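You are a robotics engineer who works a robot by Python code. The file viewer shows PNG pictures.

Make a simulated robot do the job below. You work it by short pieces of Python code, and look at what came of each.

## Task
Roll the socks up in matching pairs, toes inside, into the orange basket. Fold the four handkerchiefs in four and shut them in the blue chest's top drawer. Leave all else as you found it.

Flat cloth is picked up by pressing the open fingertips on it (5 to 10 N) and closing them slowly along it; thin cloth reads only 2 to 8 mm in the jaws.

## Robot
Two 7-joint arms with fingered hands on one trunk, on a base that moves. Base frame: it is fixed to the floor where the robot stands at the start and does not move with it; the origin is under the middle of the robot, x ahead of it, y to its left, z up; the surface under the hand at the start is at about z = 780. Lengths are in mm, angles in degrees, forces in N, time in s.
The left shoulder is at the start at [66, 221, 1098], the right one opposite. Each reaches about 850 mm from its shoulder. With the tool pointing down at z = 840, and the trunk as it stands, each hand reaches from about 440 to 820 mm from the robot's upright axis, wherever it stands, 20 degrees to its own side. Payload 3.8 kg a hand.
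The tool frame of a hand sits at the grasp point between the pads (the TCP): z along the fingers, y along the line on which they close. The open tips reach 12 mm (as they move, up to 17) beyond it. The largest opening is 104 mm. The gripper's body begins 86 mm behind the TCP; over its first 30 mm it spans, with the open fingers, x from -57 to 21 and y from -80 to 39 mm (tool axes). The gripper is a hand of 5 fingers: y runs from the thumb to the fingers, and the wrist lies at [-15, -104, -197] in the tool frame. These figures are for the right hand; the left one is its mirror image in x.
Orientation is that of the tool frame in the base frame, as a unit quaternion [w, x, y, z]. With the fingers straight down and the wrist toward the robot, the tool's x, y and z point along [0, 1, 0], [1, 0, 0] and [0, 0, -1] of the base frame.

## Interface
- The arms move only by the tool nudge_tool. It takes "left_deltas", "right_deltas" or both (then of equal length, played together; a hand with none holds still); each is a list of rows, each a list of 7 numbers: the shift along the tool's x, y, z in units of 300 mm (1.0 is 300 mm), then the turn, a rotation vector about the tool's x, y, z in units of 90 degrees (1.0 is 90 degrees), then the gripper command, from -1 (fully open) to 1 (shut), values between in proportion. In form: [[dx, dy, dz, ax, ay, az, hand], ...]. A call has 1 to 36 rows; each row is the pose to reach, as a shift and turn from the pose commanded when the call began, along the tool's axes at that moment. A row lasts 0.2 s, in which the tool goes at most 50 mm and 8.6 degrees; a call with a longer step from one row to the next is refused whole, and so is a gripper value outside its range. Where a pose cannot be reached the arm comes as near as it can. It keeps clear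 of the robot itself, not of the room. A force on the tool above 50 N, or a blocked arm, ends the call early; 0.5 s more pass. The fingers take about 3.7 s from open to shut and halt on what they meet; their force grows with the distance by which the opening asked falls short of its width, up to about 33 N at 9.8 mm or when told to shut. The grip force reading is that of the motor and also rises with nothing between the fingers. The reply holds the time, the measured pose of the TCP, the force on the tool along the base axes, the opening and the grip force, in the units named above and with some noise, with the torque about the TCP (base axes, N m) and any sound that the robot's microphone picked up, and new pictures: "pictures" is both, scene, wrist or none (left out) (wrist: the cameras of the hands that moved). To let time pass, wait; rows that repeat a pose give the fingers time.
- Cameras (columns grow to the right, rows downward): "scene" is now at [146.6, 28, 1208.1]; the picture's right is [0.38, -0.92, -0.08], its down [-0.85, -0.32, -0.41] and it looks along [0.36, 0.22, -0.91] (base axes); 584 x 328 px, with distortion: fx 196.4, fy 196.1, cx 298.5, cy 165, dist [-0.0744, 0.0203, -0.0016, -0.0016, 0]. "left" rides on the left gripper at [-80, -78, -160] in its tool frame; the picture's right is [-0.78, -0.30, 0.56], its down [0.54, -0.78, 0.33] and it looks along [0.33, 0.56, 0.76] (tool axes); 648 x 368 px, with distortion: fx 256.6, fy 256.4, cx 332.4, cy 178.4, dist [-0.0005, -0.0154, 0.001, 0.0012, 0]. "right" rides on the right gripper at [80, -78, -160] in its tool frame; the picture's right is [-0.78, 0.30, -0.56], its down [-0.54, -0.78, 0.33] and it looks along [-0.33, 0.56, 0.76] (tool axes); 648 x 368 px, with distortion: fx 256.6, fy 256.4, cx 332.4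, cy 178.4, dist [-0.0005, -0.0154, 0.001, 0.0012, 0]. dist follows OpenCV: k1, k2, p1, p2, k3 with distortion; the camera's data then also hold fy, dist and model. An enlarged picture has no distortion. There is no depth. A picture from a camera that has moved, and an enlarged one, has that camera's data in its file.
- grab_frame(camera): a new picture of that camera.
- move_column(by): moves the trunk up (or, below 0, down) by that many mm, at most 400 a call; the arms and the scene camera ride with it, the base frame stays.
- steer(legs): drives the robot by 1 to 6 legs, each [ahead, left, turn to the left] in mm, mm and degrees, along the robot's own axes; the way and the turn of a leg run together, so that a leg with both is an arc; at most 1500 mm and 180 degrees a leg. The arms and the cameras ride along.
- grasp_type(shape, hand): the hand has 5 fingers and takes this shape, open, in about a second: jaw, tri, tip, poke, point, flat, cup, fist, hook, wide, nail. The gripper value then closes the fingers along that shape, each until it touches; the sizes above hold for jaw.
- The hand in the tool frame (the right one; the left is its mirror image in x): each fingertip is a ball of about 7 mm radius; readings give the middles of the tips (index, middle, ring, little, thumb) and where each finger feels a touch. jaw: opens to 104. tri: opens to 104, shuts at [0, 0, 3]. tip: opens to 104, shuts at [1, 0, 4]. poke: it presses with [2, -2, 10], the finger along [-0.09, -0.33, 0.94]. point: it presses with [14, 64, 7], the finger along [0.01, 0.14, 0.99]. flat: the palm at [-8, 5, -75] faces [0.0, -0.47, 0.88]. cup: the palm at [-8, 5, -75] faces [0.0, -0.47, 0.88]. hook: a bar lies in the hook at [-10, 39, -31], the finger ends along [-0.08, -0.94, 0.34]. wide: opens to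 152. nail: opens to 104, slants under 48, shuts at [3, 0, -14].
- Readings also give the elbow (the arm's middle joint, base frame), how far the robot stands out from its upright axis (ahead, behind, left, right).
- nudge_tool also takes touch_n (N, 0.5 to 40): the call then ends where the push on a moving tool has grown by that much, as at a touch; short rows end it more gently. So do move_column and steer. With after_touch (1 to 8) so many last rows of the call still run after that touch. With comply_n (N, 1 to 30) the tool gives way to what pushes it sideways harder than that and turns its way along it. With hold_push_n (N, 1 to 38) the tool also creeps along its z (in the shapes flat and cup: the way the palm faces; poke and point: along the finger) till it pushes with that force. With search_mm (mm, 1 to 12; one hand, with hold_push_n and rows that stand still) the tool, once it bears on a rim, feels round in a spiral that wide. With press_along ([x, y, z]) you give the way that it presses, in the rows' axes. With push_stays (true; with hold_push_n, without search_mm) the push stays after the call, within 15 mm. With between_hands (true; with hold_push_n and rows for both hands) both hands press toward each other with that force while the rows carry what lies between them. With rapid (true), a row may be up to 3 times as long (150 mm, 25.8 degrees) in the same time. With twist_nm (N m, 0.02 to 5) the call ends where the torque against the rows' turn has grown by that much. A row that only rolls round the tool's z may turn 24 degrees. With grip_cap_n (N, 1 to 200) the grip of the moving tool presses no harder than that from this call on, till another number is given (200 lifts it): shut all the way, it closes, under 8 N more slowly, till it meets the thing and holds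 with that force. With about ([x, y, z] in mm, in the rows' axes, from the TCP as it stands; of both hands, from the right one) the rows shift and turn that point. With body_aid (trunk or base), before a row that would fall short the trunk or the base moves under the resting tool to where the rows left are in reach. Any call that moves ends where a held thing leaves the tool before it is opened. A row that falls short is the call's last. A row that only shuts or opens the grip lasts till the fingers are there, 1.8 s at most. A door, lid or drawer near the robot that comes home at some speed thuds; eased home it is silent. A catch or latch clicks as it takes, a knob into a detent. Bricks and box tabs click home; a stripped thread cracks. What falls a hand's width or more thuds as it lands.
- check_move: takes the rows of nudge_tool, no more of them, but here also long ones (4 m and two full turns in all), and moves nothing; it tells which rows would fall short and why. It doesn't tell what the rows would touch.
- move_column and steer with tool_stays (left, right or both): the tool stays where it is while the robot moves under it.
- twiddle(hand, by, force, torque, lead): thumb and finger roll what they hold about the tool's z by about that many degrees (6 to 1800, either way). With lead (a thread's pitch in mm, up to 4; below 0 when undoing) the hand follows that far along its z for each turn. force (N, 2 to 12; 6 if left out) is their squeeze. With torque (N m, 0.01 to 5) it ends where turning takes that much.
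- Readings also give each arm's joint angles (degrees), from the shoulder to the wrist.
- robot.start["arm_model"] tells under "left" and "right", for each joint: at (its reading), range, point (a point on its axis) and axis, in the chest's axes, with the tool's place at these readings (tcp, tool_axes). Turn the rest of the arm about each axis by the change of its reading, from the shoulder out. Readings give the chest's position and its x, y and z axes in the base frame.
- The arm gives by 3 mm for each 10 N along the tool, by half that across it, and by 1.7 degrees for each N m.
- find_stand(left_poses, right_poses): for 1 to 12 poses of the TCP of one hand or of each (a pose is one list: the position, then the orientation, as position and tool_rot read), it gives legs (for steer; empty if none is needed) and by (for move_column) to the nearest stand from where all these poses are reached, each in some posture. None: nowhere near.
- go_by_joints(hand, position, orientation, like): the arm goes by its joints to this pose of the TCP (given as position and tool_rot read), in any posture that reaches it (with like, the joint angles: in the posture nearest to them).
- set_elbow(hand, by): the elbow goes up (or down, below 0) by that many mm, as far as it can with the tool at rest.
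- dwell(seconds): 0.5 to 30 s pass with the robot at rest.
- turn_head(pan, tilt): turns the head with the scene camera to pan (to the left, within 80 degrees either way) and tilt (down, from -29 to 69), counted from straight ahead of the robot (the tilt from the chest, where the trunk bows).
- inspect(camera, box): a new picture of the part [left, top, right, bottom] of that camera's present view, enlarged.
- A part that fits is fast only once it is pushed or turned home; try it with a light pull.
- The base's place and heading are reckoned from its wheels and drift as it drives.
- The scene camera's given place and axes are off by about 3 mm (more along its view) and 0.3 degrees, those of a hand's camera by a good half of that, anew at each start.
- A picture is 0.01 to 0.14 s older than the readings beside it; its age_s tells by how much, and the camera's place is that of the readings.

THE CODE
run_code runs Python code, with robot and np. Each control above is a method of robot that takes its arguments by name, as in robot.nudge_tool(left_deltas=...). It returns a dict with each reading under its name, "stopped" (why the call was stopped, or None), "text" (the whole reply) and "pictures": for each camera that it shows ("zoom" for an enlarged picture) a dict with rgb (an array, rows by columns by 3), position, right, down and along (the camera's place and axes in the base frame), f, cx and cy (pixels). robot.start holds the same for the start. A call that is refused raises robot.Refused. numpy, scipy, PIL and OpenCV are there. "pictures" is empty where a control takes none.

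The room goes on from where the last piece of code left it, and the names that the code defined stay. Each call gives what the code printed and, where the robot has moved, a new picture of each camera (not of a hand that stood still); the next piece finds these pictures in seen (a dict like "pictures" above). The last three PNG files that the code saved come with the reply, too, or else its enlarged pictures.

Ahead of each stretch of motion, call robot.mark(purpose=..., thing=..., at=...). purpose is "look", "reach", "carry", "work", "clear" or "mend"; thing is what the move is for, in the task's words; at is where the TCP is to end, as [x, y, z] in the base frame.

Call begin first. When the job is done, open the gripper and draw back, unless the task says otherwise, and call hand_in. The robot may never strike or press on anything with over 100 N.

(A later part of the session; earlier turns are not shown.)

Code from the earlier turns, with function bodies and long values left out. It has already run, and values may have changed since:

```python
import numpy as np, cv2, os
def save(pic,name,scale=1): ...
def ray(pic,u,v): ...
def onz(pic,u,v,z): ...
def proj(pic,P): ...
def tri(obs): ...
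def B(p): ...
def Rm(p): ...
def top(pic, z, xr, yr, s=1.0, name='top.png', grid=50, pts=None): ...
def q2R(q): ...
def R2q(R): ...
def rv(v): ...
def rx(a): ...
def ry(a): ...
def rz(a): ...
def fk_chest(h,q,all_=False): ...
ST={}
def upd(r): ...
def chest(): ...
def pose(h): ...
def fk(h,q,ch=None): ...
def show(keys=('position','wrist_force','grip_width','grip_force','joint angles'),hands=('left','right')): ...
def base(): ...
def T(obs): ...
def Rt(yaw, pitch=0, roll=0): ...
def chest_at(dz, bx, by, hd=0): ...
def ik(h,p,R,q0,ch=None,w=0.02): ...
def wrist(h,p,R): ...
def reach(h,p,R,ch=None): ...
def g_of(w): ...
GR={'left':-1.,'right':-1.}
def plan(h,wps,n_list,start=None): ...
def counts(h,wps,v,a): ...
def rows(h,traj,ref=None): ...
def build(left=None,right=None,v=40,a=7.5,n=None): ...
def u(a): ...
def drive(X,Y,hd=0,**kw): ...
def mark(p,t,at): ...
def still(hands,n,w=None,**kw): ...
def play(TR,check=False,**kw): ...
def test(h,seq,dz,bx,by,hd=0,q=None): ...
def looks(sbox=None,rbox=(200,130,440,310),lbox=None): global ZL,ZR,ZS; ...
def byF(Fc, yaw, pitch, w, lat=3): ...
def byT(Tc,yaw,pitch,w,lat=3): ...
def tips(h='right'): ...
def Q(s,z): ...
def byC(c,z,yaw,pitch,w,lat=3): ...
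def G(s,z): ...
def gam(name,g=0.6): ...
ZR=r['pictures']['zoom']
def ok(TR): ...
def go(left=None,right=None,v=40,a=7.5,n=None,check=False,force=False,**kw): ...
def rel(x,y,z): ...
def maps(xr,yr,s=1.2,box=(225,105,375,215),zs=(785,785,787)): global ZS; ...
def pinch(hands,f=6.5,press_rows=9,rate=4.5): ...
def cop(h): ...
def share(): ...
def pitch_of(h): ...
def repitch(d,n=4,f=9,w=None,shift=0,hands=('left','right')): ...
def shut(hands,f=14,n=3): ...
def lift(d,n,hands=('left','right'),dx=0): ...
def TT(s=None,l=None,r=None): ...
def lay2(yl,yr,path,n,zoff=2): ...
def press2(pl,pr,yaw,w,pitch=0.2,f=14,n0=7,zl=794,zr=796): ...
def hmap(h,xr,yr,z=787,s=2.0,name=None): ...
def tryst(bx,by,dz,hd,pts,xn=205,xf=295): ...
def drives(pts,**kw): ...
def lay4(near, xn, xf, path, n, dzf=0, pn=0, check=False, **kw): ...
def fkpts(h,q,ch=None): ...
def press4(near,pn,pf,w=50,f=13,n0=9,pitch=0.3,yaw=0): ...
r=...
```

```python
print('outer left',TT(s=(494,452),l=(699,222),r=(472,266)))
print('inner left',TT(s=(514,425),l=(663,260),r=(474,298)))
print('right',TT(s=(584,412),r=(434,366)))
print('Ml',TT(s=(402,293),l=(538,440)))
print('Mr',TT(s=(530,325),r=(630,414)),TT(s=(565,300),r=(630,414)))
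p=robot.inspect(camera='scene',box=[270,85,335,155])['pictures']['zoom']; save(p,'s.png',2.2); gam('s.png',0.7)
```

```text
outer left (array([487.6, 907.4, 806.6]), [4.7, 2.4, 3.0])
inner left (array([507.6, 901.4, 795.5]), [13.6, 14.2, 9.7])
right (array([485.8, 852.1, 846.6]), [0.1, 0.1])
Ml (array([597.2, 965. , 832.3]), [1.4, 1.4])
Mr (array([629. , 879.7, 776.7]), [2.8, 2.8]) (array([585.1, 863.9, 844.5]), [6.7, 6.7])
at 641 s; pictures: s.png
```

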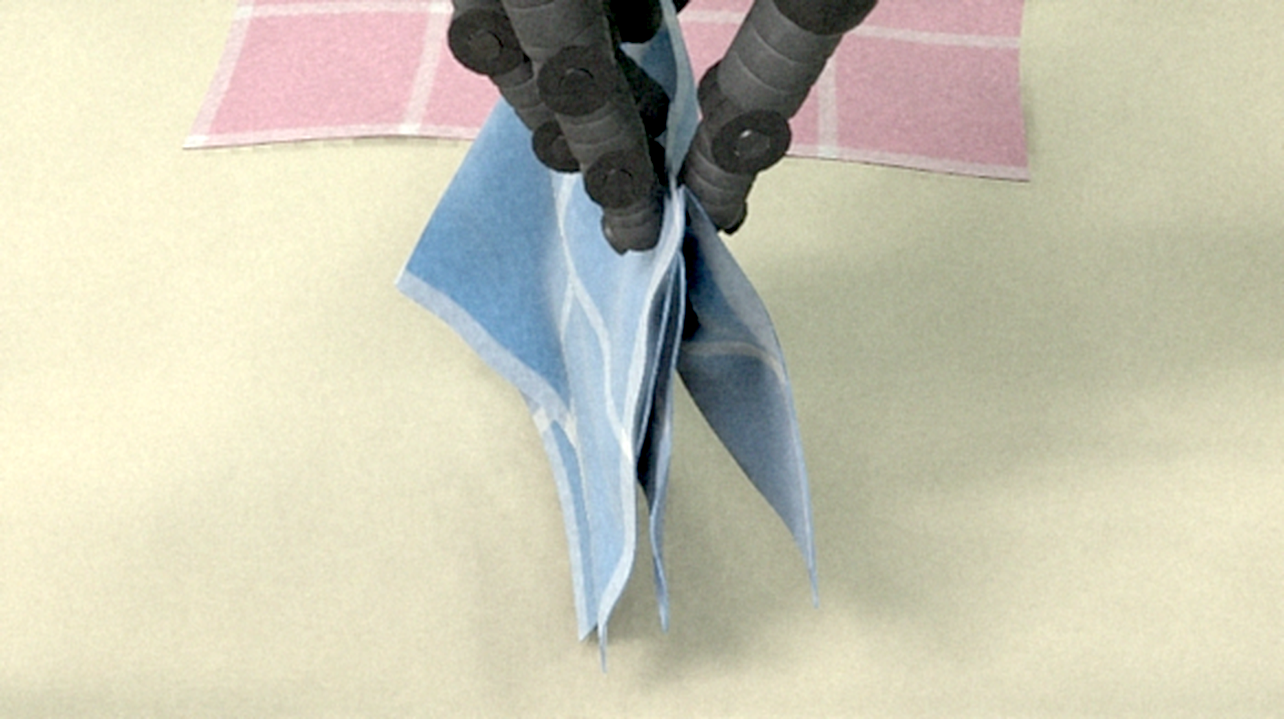

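```python
def tryl(stand,near,xn,xf,path,dz=0):
    ch=chest_at(dz,*stand); far='right' if near=='left' else 'left'; yw={'left':-90,'right':90}
    q={h:ST[h+'_joint angles'] for h in ('left','right')}
    for y,z,p in path:
        s='%5d %4d'%(y,z)
        for h,x,pp in ((near,xn,p[0]),(far,xf,p[1])):
            P=np.array([x,y,z],float); A=ik(h,P,Rt(yw[h],pp),q[h],ch); q[h]=A[0]; F=fkpts(h,A[0],ch)
            t=(98-F[4][0])/(F[5][0]-F[4][0]); zf=F[4][2]+np.clip(t,0,1)*(F[5][2]-F[4][2])
            s+=' | %s %d e%.1f q%s el%s wr%s zf%d'%(h[0],reach(h,P,Rt(yw[h],pp),ch),A[1],np.round(A[0]).astype(int).tolist(),F[3].round().astype(int).tolist(),F[5].round().astype(int).tolist(),zf)
        print(s)
PB=[(-120,860,(10,-10)),(-135,770,(25,-22)),(-122,728,(28,-25)),(-85,680,(32,-28)),(-35,640,(38,-30)),(20,614,(42,-32))]
tryl((-200,130,-12),'right',200,293,PB)
```

```text
-120  860 | r 406 e0.0 q[47, 36, -25, 110, 78, -108, -54] el[-55, -292, 915] wr[215, -189, 1072] zf991 | l 510 e0.0 q[63, 5, -48, 81, 63, -70, -27] el[149, 286, 933] wr[308, 17, 1036] zf952
 -135  770 | r 412 e0.0 q[44, 37, -37, 108, 61, -102, -56] el[-68, -290, 905] wr[215, -146, 993] zf946 | l 528 e0.0 q[50, 5, -46, 75, 69, -53, -45] el[108, 295, 883] wr[308, 36, 914] zf876
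 -122  728 | r 422 e0.0 q[42, 35, -42, 106, 54, -99, -56] el[-69, -279, 894] wr[215, -122, 951] zf917 | l 537 e0.0 q[45, 6, -44, 72, 74, -49, -56] el[90, 303, 868] wr[308, 56, 863] zf848
  -85  680 | r 442 e0.0 q[42, 29, -50, 100, 45, -95, -53] el[-59, -250, 877] wr[215, -69, 903] zf881 | l 545 e0.0 q[39, 8, -40, 69, 82, -49, -71] el[68, 321, 851] wr[308, 100, 805] zf817
  -35  640 | r 473 e0.0 q[43, 19, -58, 92, 35, -94, -48] el[-39, -205, 863] wr[215, 4, 860] zf849 | l 551 e0.0 q[34, 11, -35, 66, 90, -51, -84] el[50, 342, 840] wr[308, 154, 759] zf795
   20  614 | r 508 e0.0 q[44, 9, -64, 81, 29, -93, -43] el[-21, -154, 858] wr[215, 74, 830] zf831 | l 557 e0.0 q[30, 14, -29, 64, 96, -56, -94] el[37, 365, 835] wr[308, 213, 726] zf782
at 641 s; pictures: none, as the robot has not moved
```

```python
PB=[(-110,860,(10,-10)),(-135,770,(25,-20)),(-122,728,(28,-21)),(-85,680,(32,-22)),(-35,640,(35,-22)),(20,614,(38,-23))]
tryl((-195,150,-12),'right',200,293,PB,55)
print()
tryl((-195,150,-12),'right',200,293,PB,30)
```

```text
-110  860 | r 428 e0.0 q[40, 38, -28, 104, 75, -100, -61] el[-83, -272, 969] wr[215, -179, 1072] zf1022 | l 538 e0.0 q[58, 3, -51, 71, 64, -63, -34] el[129, 298, 984] wr[308, 27, 1036] zf985
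 -135  770 | r 445 e0.0 q[38, 38, -39, 100, 58, -94, -63] el[-90, -266, 959] wr[215, -146, 993] zf971 | l 574 e0.0 q[49, -3, -47, 57, 72, -48, -57] el[94, 279, 953] wr[308, 31, 920] zf924
 -122  728 | r 459 e0.0 q[36, 35, -44, 96, 52, -90, -63] el[-87, -252, 947] wr[215, -122, 951] zf941 | l 585 e0.0 q[46, -3, -45, 51, 76, -46, -67] el[84, 278, 944] wr[308, 46, 875] zf903
  -85  680 | r 481 e0.0 q[36, 28, -50, 90, 43, -87, -59] el[-76, -221, 931] wr[215, -69, 903] zf904 | l 593 e0.0 q[42, -2, -41, 47, 82, -46, -80] el[73, 290, 931] wr[308, 86, 824] zf878
  -35  640 | r 508 e0.0 q[37, 19, -56, 81, 36, -83, -55] el[-60, -179, 917] wr[215, -7, 861] zf875 | l 596 e0.0 q[39, 2, -38, 45, 86, -48, -89] el[65, 311, 920] wr[308, 136, 784] zf858
   20  614 | r 538 e0.0 q[38, 9, -61, 71, 30, -81, -51] el[-43, -130, 911] wr[215, 59, 834] zf858 | l 596 e0.0 q[35, 6, -34, 44, 91, -52, -98] el[56, 337, 911] wr[308, 193, 755] zf843

 -110  860 | r 416 e0.0 q[42, 38, -26, 107, 77, -104, -58] el[-73, -275, 944] wr[215, -179, 1072] zf1009 | l 526 e0.0 q[60, 4, -50, 76, 63, -66, -30] el[140, 300, 961] wr[308, 27, 1036] zf970
 -135  770 | r 428 e0.0 q[39, 39, -37, 104, 60, -98, -61] el[-84, -273, 936] wr[215, -146, 993] zf961 | l 556 e0.0 q[51, 0, -48, 64, 69, -50, -49] el[104, 289, 924] wr[308, 31, 920] zf904
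 -122  728 | r 440 e0.0 q[38, 36, -42, 101, 53, -94, -61] el[-83, -260, 924] wr[215, -122, 951] zf931 | l 566 e0.0 q[47, 0, -47, 60, 73, -47, -58] el[93, 293, 912] wr[308, 46, 875] zf882
  -85  680 | r 460 e0.0 q[38, 30, -49, 96, 44, -91, -57] el[-72, -230, 906] wr[215, -69, 903] zf894 | l 572 e0.0 q[42, 3, -44, 58, 79, -46, -70] el[78, 310, 897] wr[308, 86, 824] zf855
  -35  640 | r 487 e0.0 q[38, 21, -55, 88, 37, -88, -53] el[-57, -190, 892] wr[215, -7, 861] zf864 | l 573 e0.0 q[38, 6, -41, 57, 83, -48, -79] el[66, 335, 885] wr[308, 136, 784] zf834
   20  614 | r 516 e0.0 q[39, 12, -61, 79, 30, -86, -49] el[-40, -143, 884] wr[215, 59, 834] zf845 | l 572 e0.0 q[34, 11, -37, 57, 89, -51, -88] el[53, 363, 877] wr[308, 193, 755] zf820
at 641 s; pictures: none, as the robot has not moved
```

```python
mark('carry','blue handkerchief into the top drawer',(200,20,614))
r=robot.move_column(by=30); upd(r); print(r['stopped'])
r=drives([(-205,610,0),(-203,150,-12)]); print(r['stopped']); show()
S=robot.inspect(camera='scene',box=[160,110,430,290])['pictures']['zoom']
a=top(S,589,(60,480),(-400,400),0.9,'a.png',50); gam('a.png',0.7)
b=top(S,758,(40,440),(-450,400),0.9,'b.png',50)
```

```text
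None
None
t 647.8 stopped None base [-184.1  164.   -10.7] chest [-167.9  164.3 1136.3] tilt 9.2 travel [-210.0, 247.0]
left [398.6  45.  964.7] z [-0.01, 0.0, -1.0] y [-0.2, -0.98, -0.0] F [-2.6 -0.6 -0.1] w 0.0 gf 32.7 q [76.2, 2.6, -31.2, 57.2, 66.4, -96.8, -53.4]
right [309.5  68.  968.6] z [-0.01, 0.0, -1.0] y [0.19, 0.98, 0.0] F [3.4 1.  0.8] w 0.0 gf 33.1 q [64.3, 15.0, -34.3, 90.4, 73.7, -98.9, -36.1]
at 648 s; pictures: scene, right, left, a.png, b.png
```

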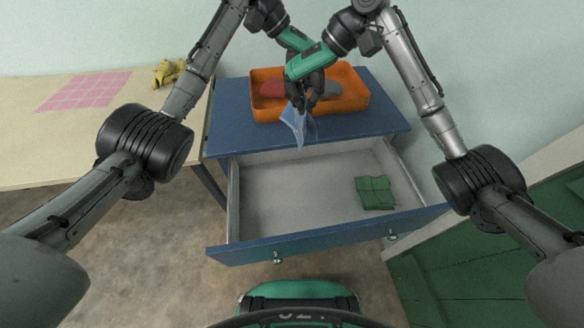

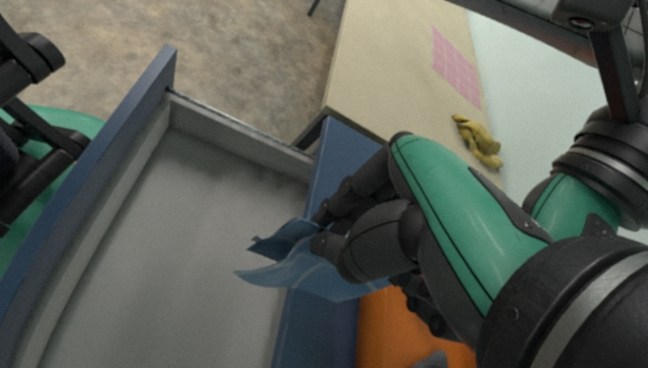

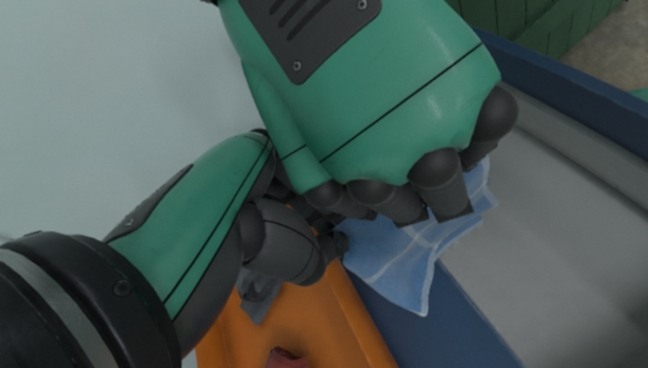

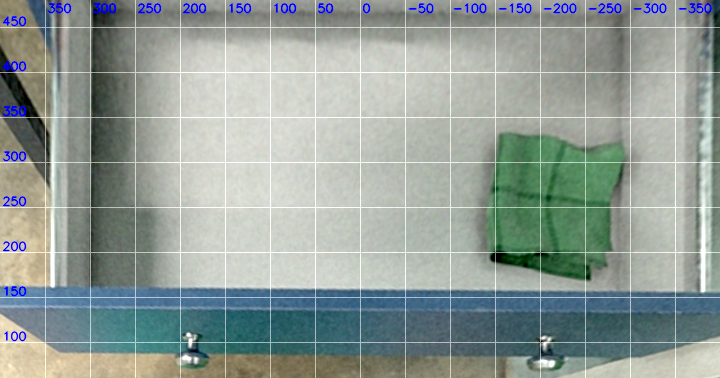

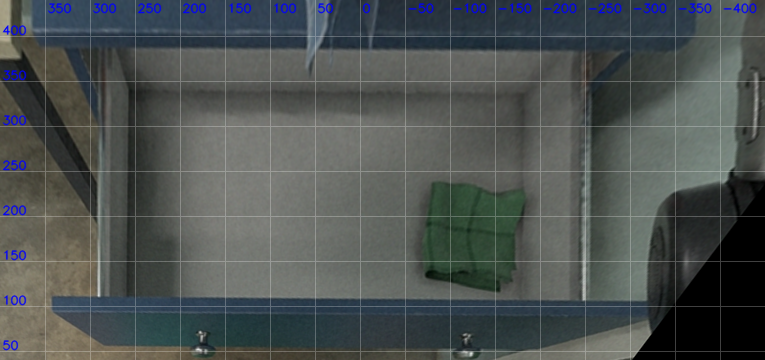

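```python
def lay4(near,xn,xf,path,n,dzf=0,dyf=0,check=False,**kw):
    far='right' if near=='left' else 'left'; yw={'left':-90,'right':90}
    W={near:[((xn,y,z),Rt(yw[near],p[0]),0) for y,z,p in path],far:[((xf,y+dyf,z+dzf),Rt(yw[far],p[1]),0) for y,z,p in path]}
    return go(n=n,check=check,**W,**kw)
PB=[(-70,890,(10,-10)),(-140,775,(25,-20)),(-128,730,(28,-21)),(-92,683,(32,-22)),(-45,642,(35,-22)),(10,616,(38,-23))]
b=base(); tryl(tuple(b),'right',202,293,PB,30)
r=lay4('right',202,293,PB[:2],[6,5],dzf=-3,dyf=-5); print(r['stopped']); show(); print(Rm(np.array(ST['right_elbow'])),Rm(np.array(ST['left_elbow'])))
looks((270,120,400,220),rbox=(100,100,420,368),lbox=(250,100,560,368))
```

```text
-70  890 | r 394 e0.0 q[44, 39, -27, 113, 80, -105, -51] el[-48, -263, 952] wr[217, -139, 1102] zf1022 | l 502 e0.0 q[53, -2, -37, 84, 53, -78, -32] el[121, 304, 935] wr[308, 67, 1066] zf960
 -140  775 | r 417 e0.0 q[38, 45, -36, 107, 64, -96, -61] el[-83, -278, 949] wr[217, -151, 998] zf970 | l 563 e0.0 q[46, -10, -38, 61, 57, -56, -53] el[85, 268, 916] wr[308, 26, 925] zf899
 -128  730 | r 429 e0.0 q[36, 42, -41, 104, 57, -92, -61] el[-82, -265, 936] wr[217, -128, 953] zf937 | l 574 e0.0 q[43, -10, -36, 57, 61, -52, -61] el[76, 272, 908] wr[308, 40, 877] zf878
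  -92  683 | r 446 e0.0 q[36, 35, -48, 99, 47, -89, -57] el[-70, -237, 915] wr[217, -76, 906] zf900 | l 577 e0.0 q[39, -7, -34, 55, 66, -51, -71] el[65, 291, 893] wr[308, 79, 827] zf852
  -45  642 | r 471 e0.0 q[36, 27, -54, 93, 39, -87, -53] el[-55, -200, 897] wr[217, -17, 863] zf867 | l 578 e0.0 q[35, -3, -31, 54, 71, -52, -80] el[55, 314, 880] wr[308, 126, 786] zf830
   10  616 | r 498 e0.0 q[37, 18, -59, 85, 32, -86, -48] el[-37, -155, 885] wr[217, 49, 836] zf847 | l 575 e0.0 q[31, 2, -27, 56, 76, -55, -87] el[44, 344, 869] wr[308, 183, 757] zf814
  >> ['stops so far: 1']
None
t 652.7 stopped None base [-184.1  164.3  -10.7] chest [-168.1  165.4 1136. ] tilt 9.2 travel [-210.0, 247.0]
left [ 291.7 -145.3  772.6] z [-0.0, -0.34, -0.94] y [0.0, -0.94, 0.34] F [-3.6 -2.9  0.3] w 0.0 gf 33.0 q [56.1, -3.2, -57.4, 58.5, 74.9, -44.3, -47.3]
right [ 202.7 -139.8  775.3] z [0.0, -0.42, -0.91] y [-0.0, 0.91, -0.42] F [3.3 2.2 0.6] w 0.0 gf 33.4 q [40.0, 47.2, -38.8, 106.4, 66.1, -93.9, -61.2]
[ -83.1 -281.3  960. ] [123.1 292.9 942.9]
at 654 s; pictures: scene, right, left, s.png, r.png, l.png
```

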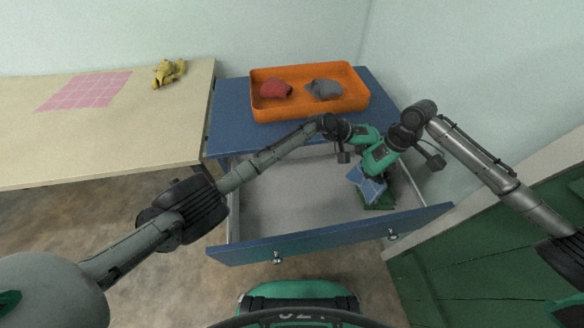

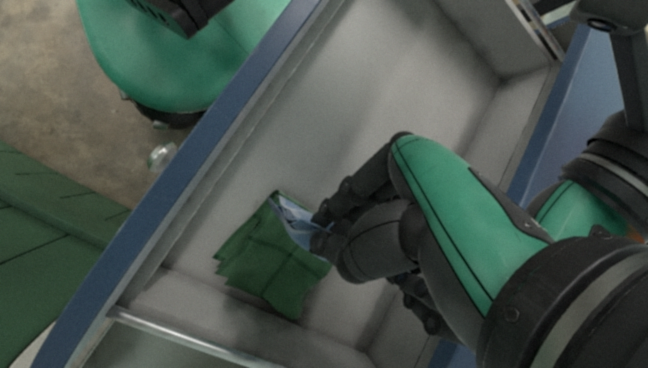

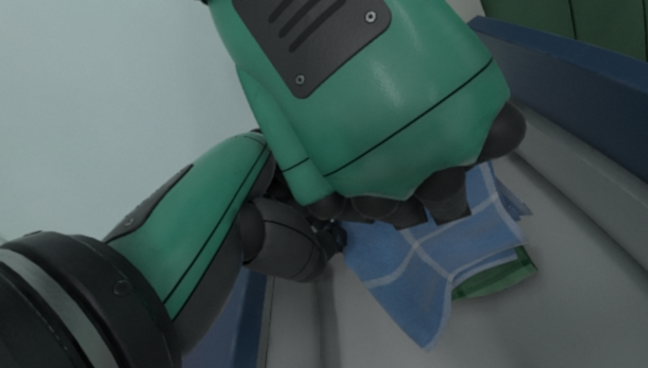

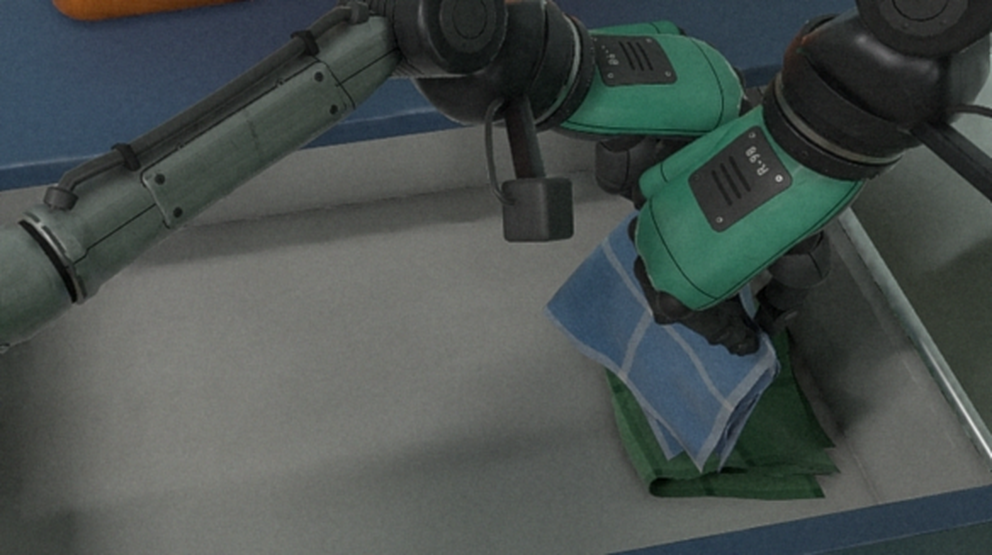

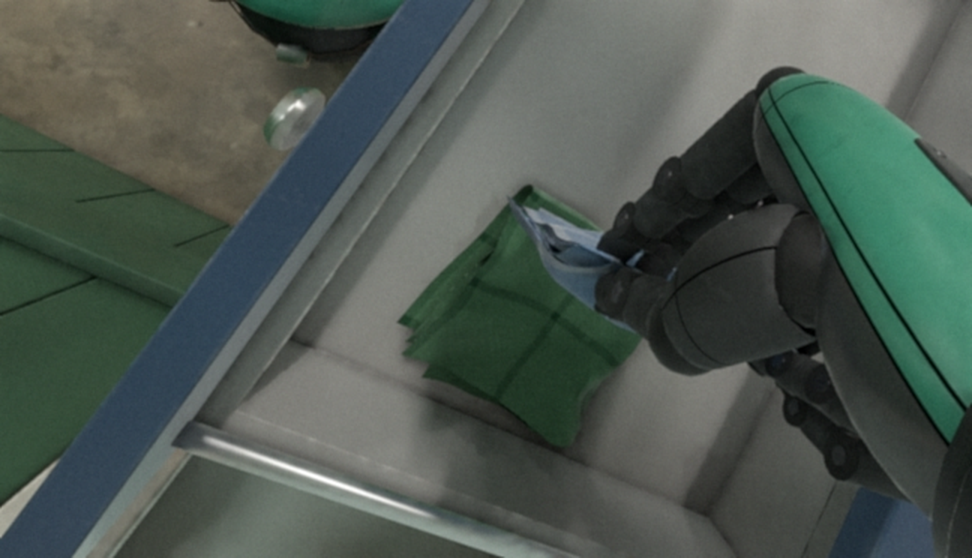

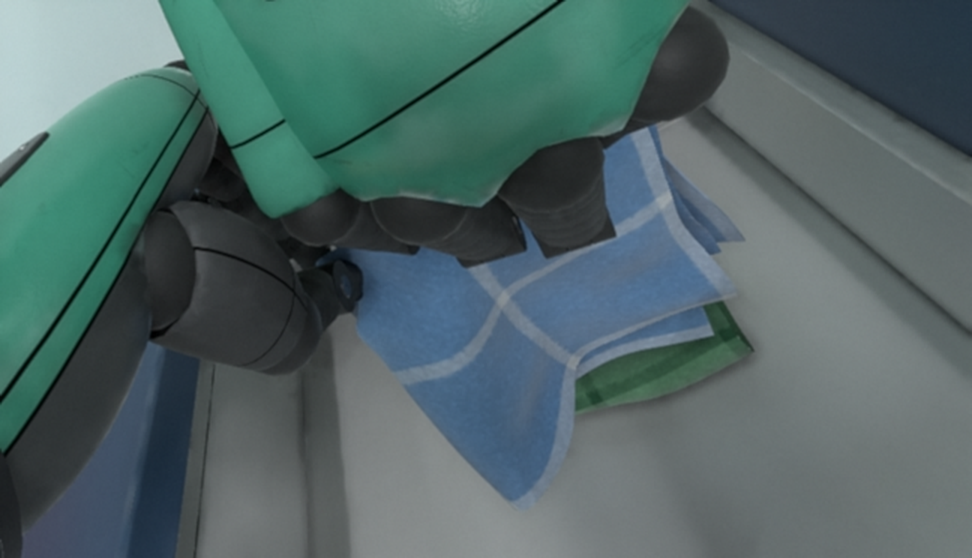

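```python
print(TT(s=(546,307),l=(521,509)),TT(s=(700,476),l=(737,291)))
PB=[(-113,748,(27,-21)),(-100,722,(29,-22)),(-60,690,(32,-22)),(-17,650,(35,-22)),(35,617,(38,-23))]
r=lay4('right',202,292.3,PB,[2,2,4,4,4],dzf=-3,dyf=-4); print(r['stopped']); show()
looks((250,120,380,220),rbox=(60,100,420,368),lbox=(250,60,560,368))
```

```text
(array([287.5, -82.8, 688.4]), [1.6, 1.6]) (array([ 181.7, -155.4,  630.2]), [5.5, 5.5])
  >> ['stops so far: 1']
None
t 658.2 stopped None base [-184.1  164.3  -10.7] chest [-167.9  165.4 1136.1] tilt 9.2 travel [-210.0, 247.0]
left [293.1  31.2 614.3] z [0.0, -0.39, -0.92] y [-0.0, -0.92, 0.39] F [-3.5 -1.9  1. ] w 0.0 gf 33.3 q [37.0, 13.6, -47.5, 58.0, 96.6, -45.4, -87.2]
right [202.9  34.4 617.8] z [0.0, -0.62, -0.79] y [-0.0, 0.79, -0.62] F [3.3 2.  1.2] w 0.0 gf 33.5 q [40.1, 15.8, -63.6, 82.8, 33.7, -86.0, -45.4]
at 658 s; pictures: scene, right, left, s.png, r.png, l.png
```

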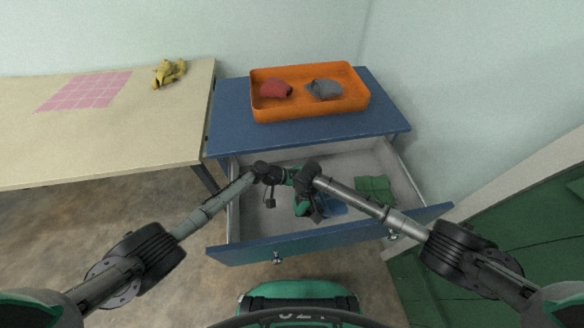

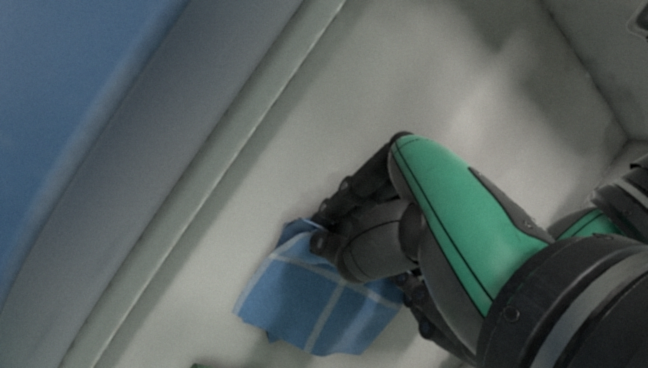

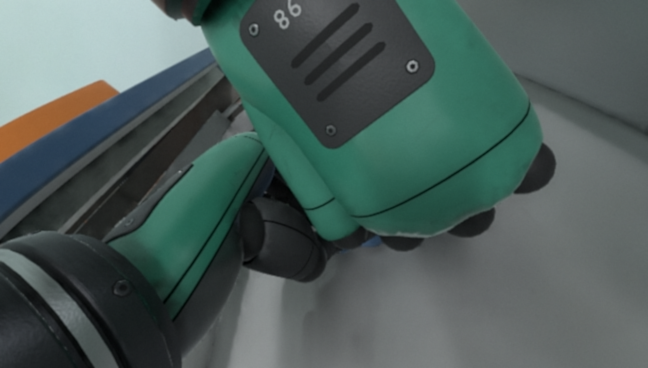

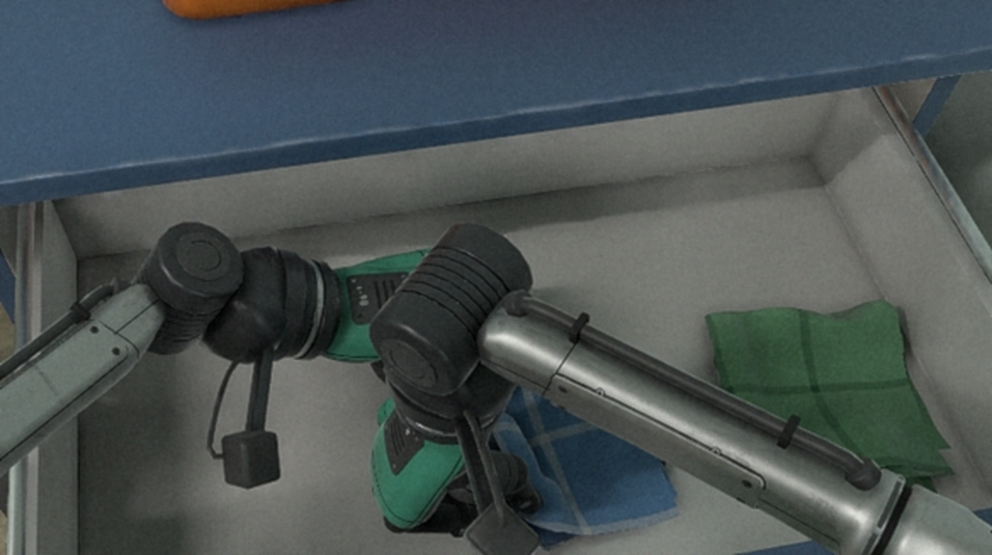

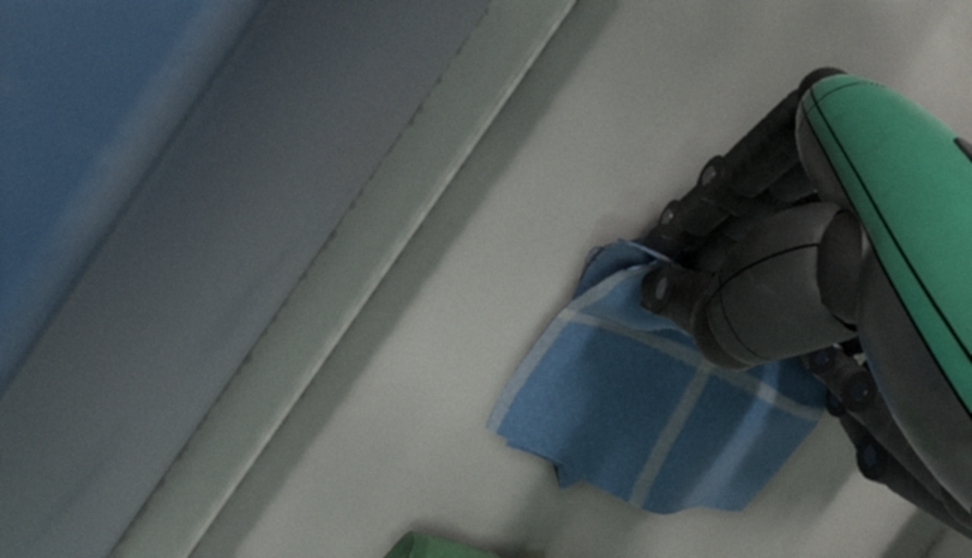

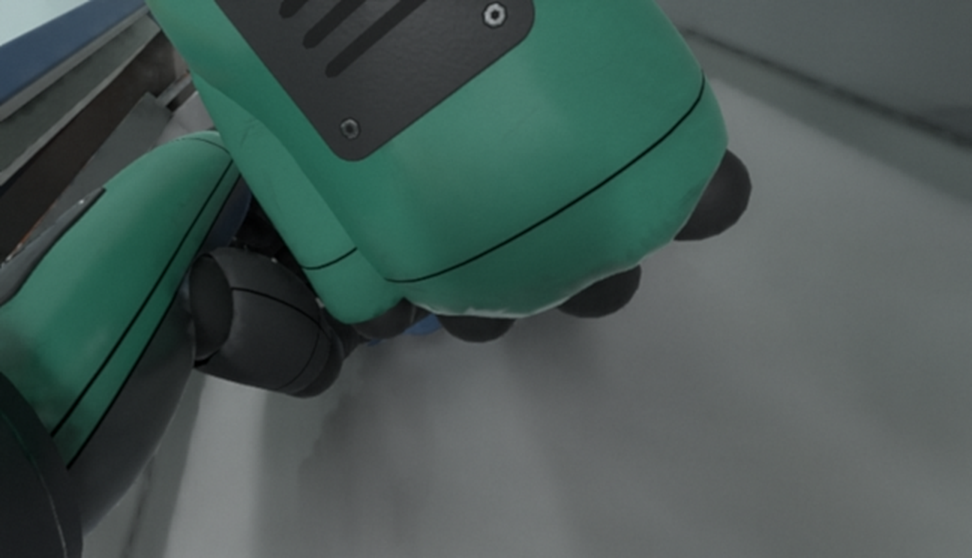

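```python
mark('clear','blue handkerchief',(202,90,740))
r=go(right=[((201,46,626),None,28),((200,68,648),None,34),((200,85,745),Rt(90,25),46)],left=[((295,43,621),None,28),((298,66,645),None,34),((300,85,742),Rt(-90,-20),46)],n=[6,2,3])
print(r['stopped']); show()
looks((270,140,380,230),rbox=(100,140,400,368),lbox=(300,60,560,300)); gam('s.png',0.7); gam('r.png',0.7)
top(ZR,596,(130,360),(-160,80),2.5,'l.png',50); gam('l.png',0.7)
```

```text
>> ['stops so far: 1']
None
t 660.9 stopped None base [-184.1  164.3  -10.7] chest [-168.1  165.2 1135.9] tilt 9.2 travel [-210.0, 247.0]
left [300.4  85.7 742.1] z [-0.0, -0.34, -0.94] y [-0.0, -0.94, 0.34] F [-0.  -0.6  0.1] w 45.6 gf 0.1 q [39.7, 32.6, -47.7, 88.9, 89.6, -50.4, -59.1]
right [199.2  84.8 744.3] z [-0.0, -0.42, -0.91] y [0.0, 0.91, -0.42] F [0.  0.9 0.5] w 43.5 gf 0.0 q [41.6, 16.6, -53.6, 101.5, 45.0, -97.5, -41.0]
at 661 s; pictures: scene, right, left, s.png, r.png, l.png
```

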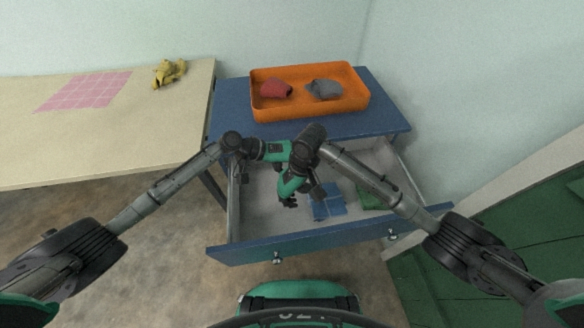

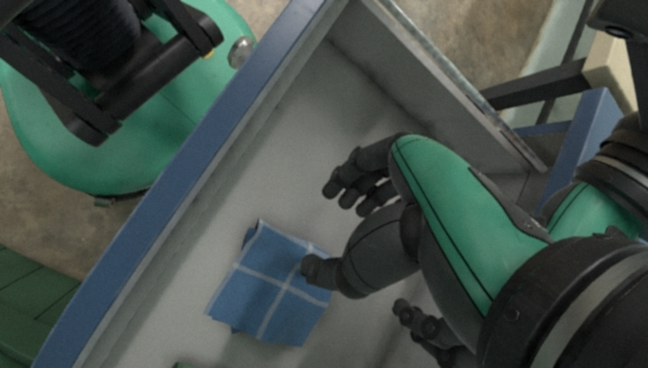

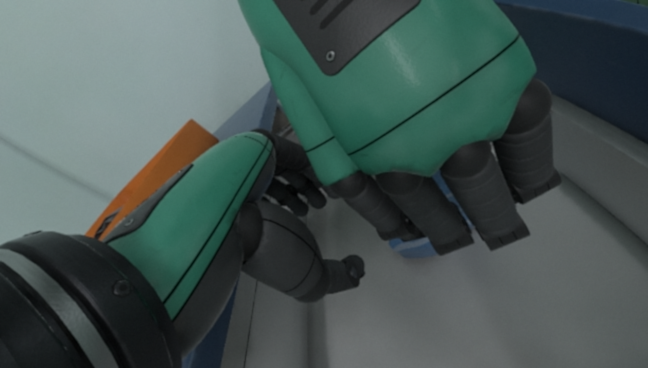

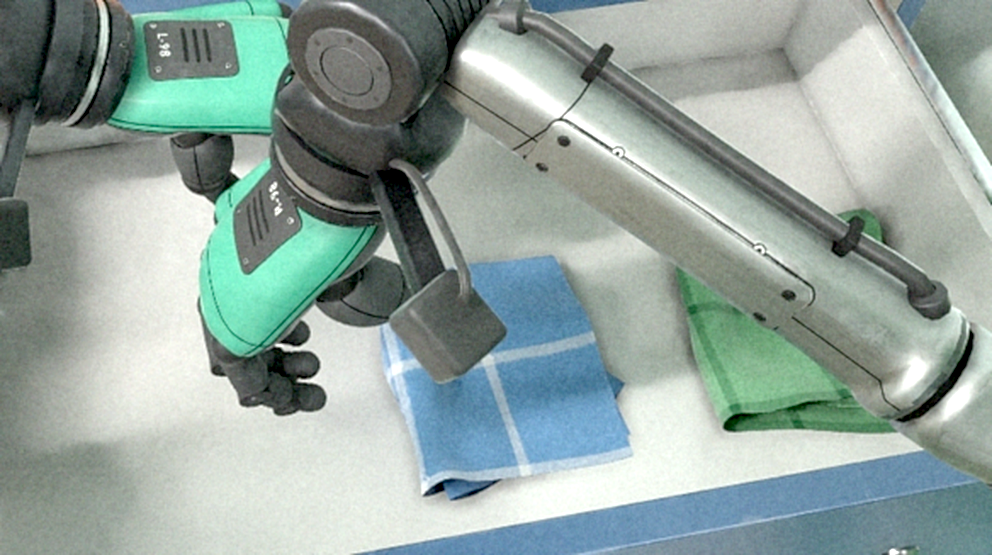

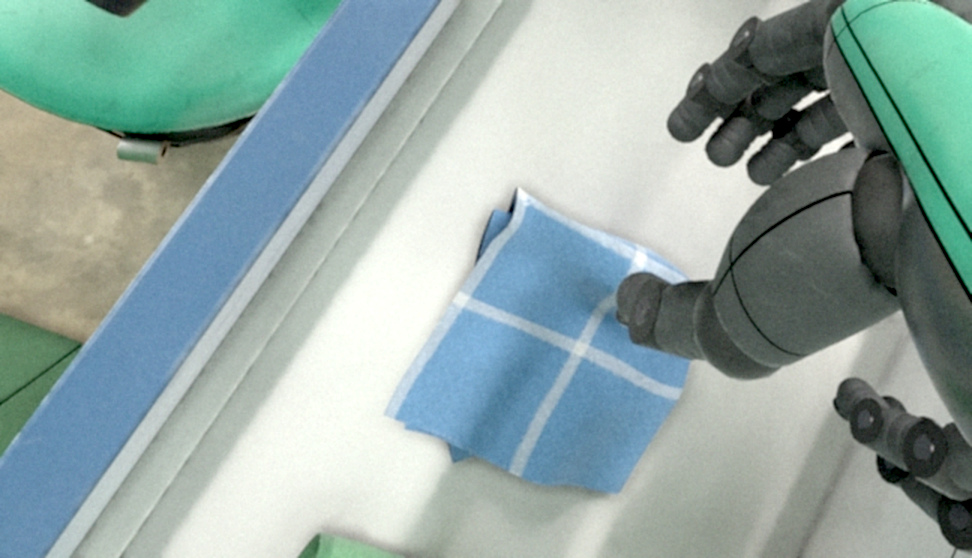

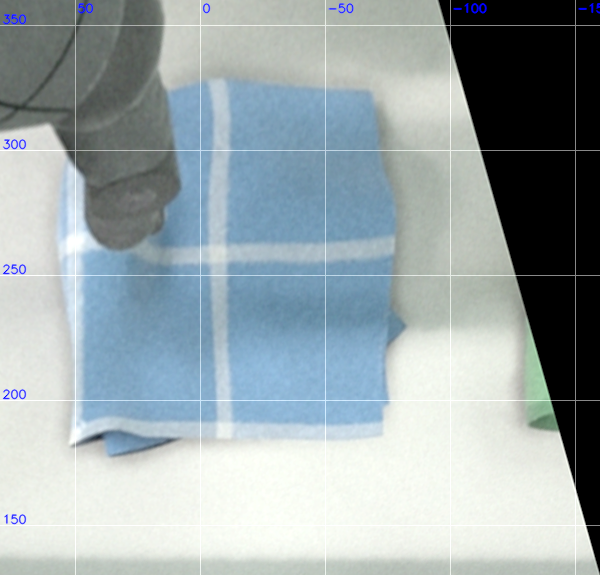

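```python
p=robot.inspect(camera='right',box=[200,215,300,350])['pictures']['zoom']; save(p,'r.png',2.2); gam('r.png',0.6); ZR=p
p=robot.inspect(camera='scene',box=[298,178,358,226])['pictures']['zoom']; save(p,'s.png',2.2); gam('s.png',0.6); ZS=p
p=robot.inspect(camera='left',box=[370,170,500,270])['pictures']['zoom']; save(p,'l.png',1.6); gam('l.png',0.6); ZL=p
```

```text
at 661 s; pictures: r.png, s.png, l.png
```

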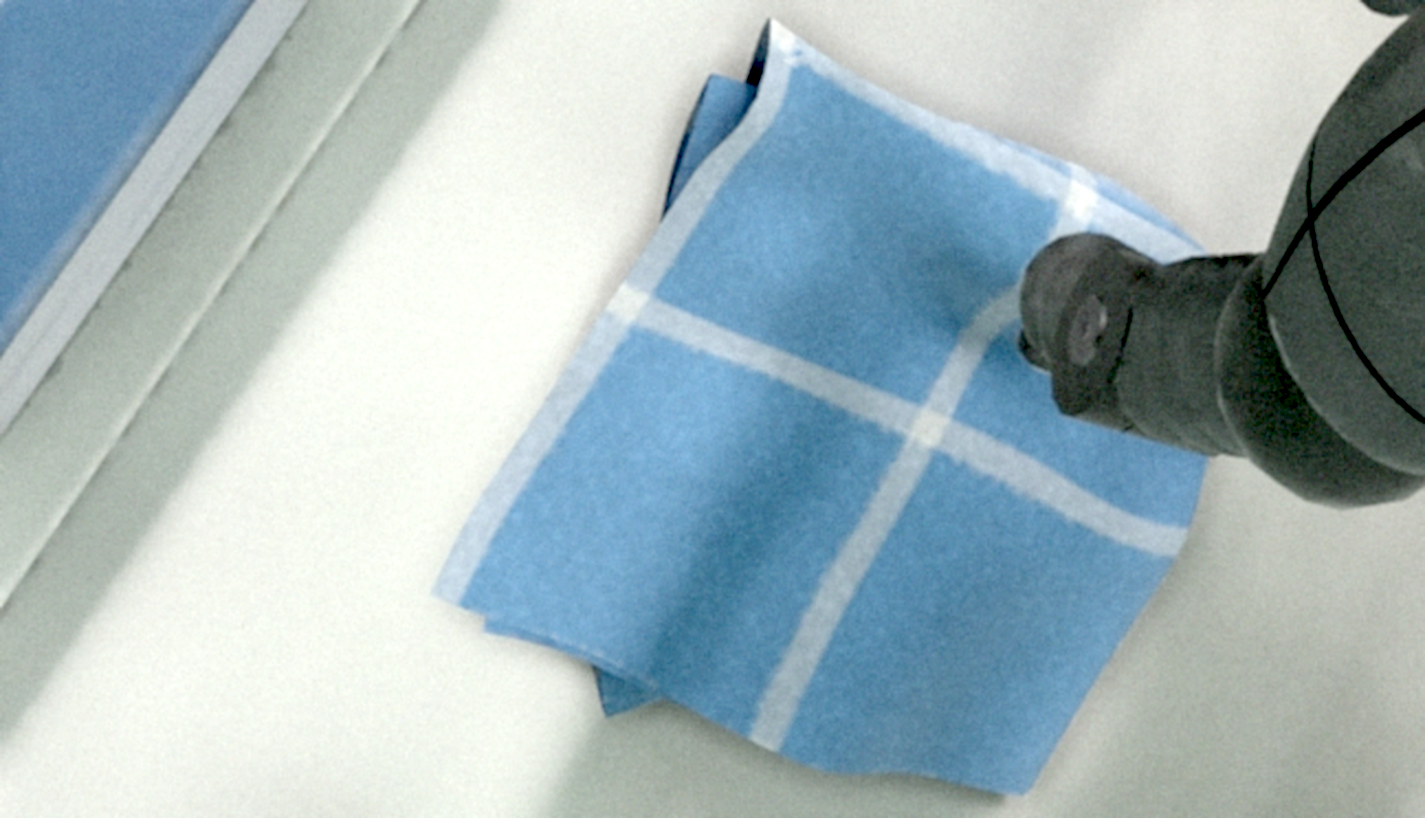

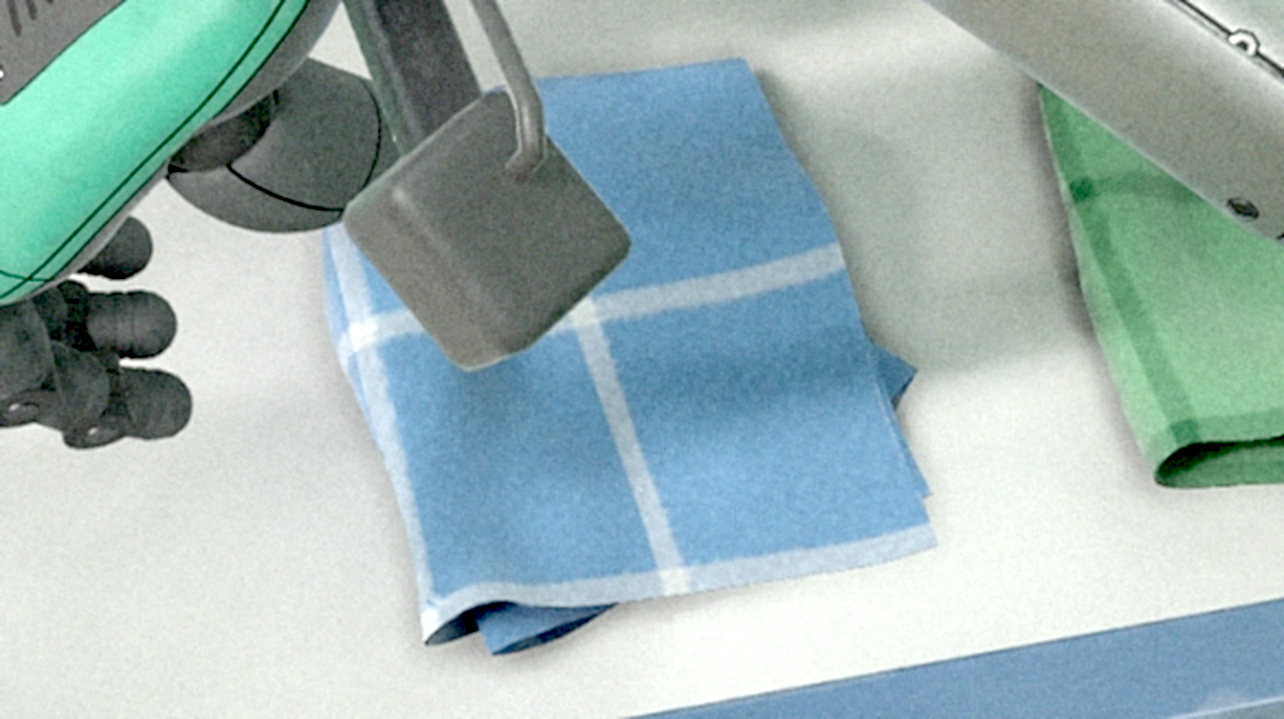

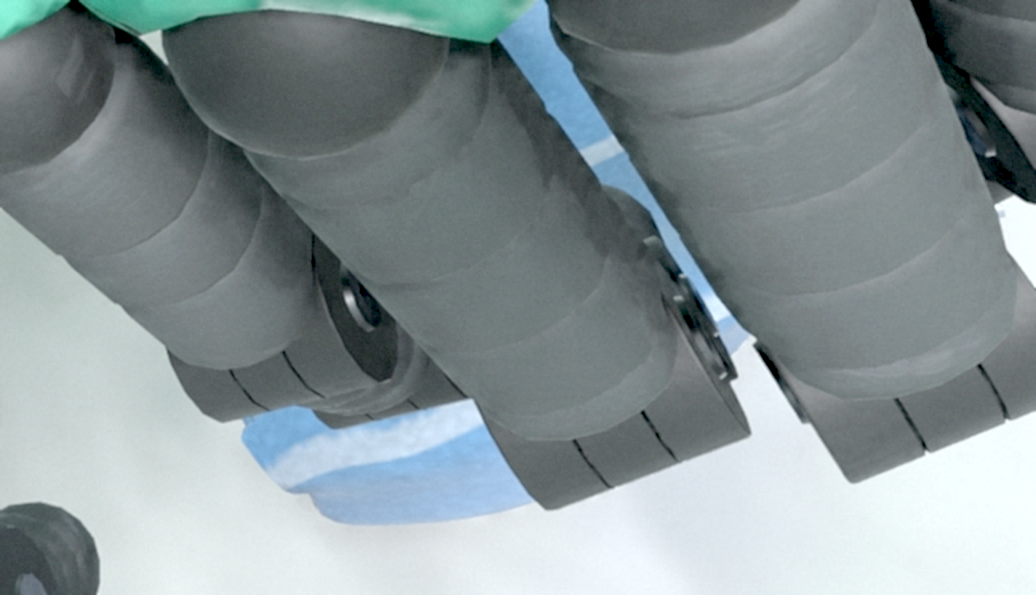

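```python
mark('mend','blue handkerchief: lower corner folded under',(255,45,602))
r=go(right=[((205,40,800),Rt(90,12),46),((270,-60,880),Rt(80,0),46)],left=[((295,130,740),Rt(-90,-18),46),((256,150,680),Rt(-90,-10),46)],n=[3,4]); print(r['stopped'])
r=robot.grasp_type(shape='tip',hand='left'); upd(r); GR['left']=-1
show()
p=robot.inspect(camera='left',box=[250,60,480,230])['pictures']['zoom']; save(p,'l.png',2.0); gam('l.png',0.6); ZL=p
p=robot.inspect(camera='scene',box=[290,170,370,230])['pictures']['zoom']; save(p,'s.png',2.0); gam('s.png',0.6); ZS=p
p=robot.inspect(camera='right',box=[130,120,330,300])['pictures']['zoom']; save(p,'r.png',2.0); gam('r.png',0.6); ZR=p
```

```text
>> ['stops so far: 1']
None
t 664.4 stopped None base [-184.1  164.3  -10.7] chest [-167.8  165.2 1136. ] tilt 9.2 travel [-210.0, 247.0]
left [256.7 149.1 680.4] z [0.0, -0.18, -0.98] y [0.0, -0.98, 0.18] F [-0.3 -0.4  0.4] w 97.6 gf 0.1 q [32.6, 41.0, -50.2, 96.0, 81.5, -48.6, -55.1]
right [269.5 -60.1 879.8] z [0.0, 0.0, -1.0] y [0.17, 0.98, 0.0] F [0.3 1.1 0.6] w 43.5 gf 0.0 q [45.1, 30.2, -21.9, 97.9, 76.5, -98.9, -53.0]
at 665 s; pictures: scene, right, left, l.png, s.png, r.png
```

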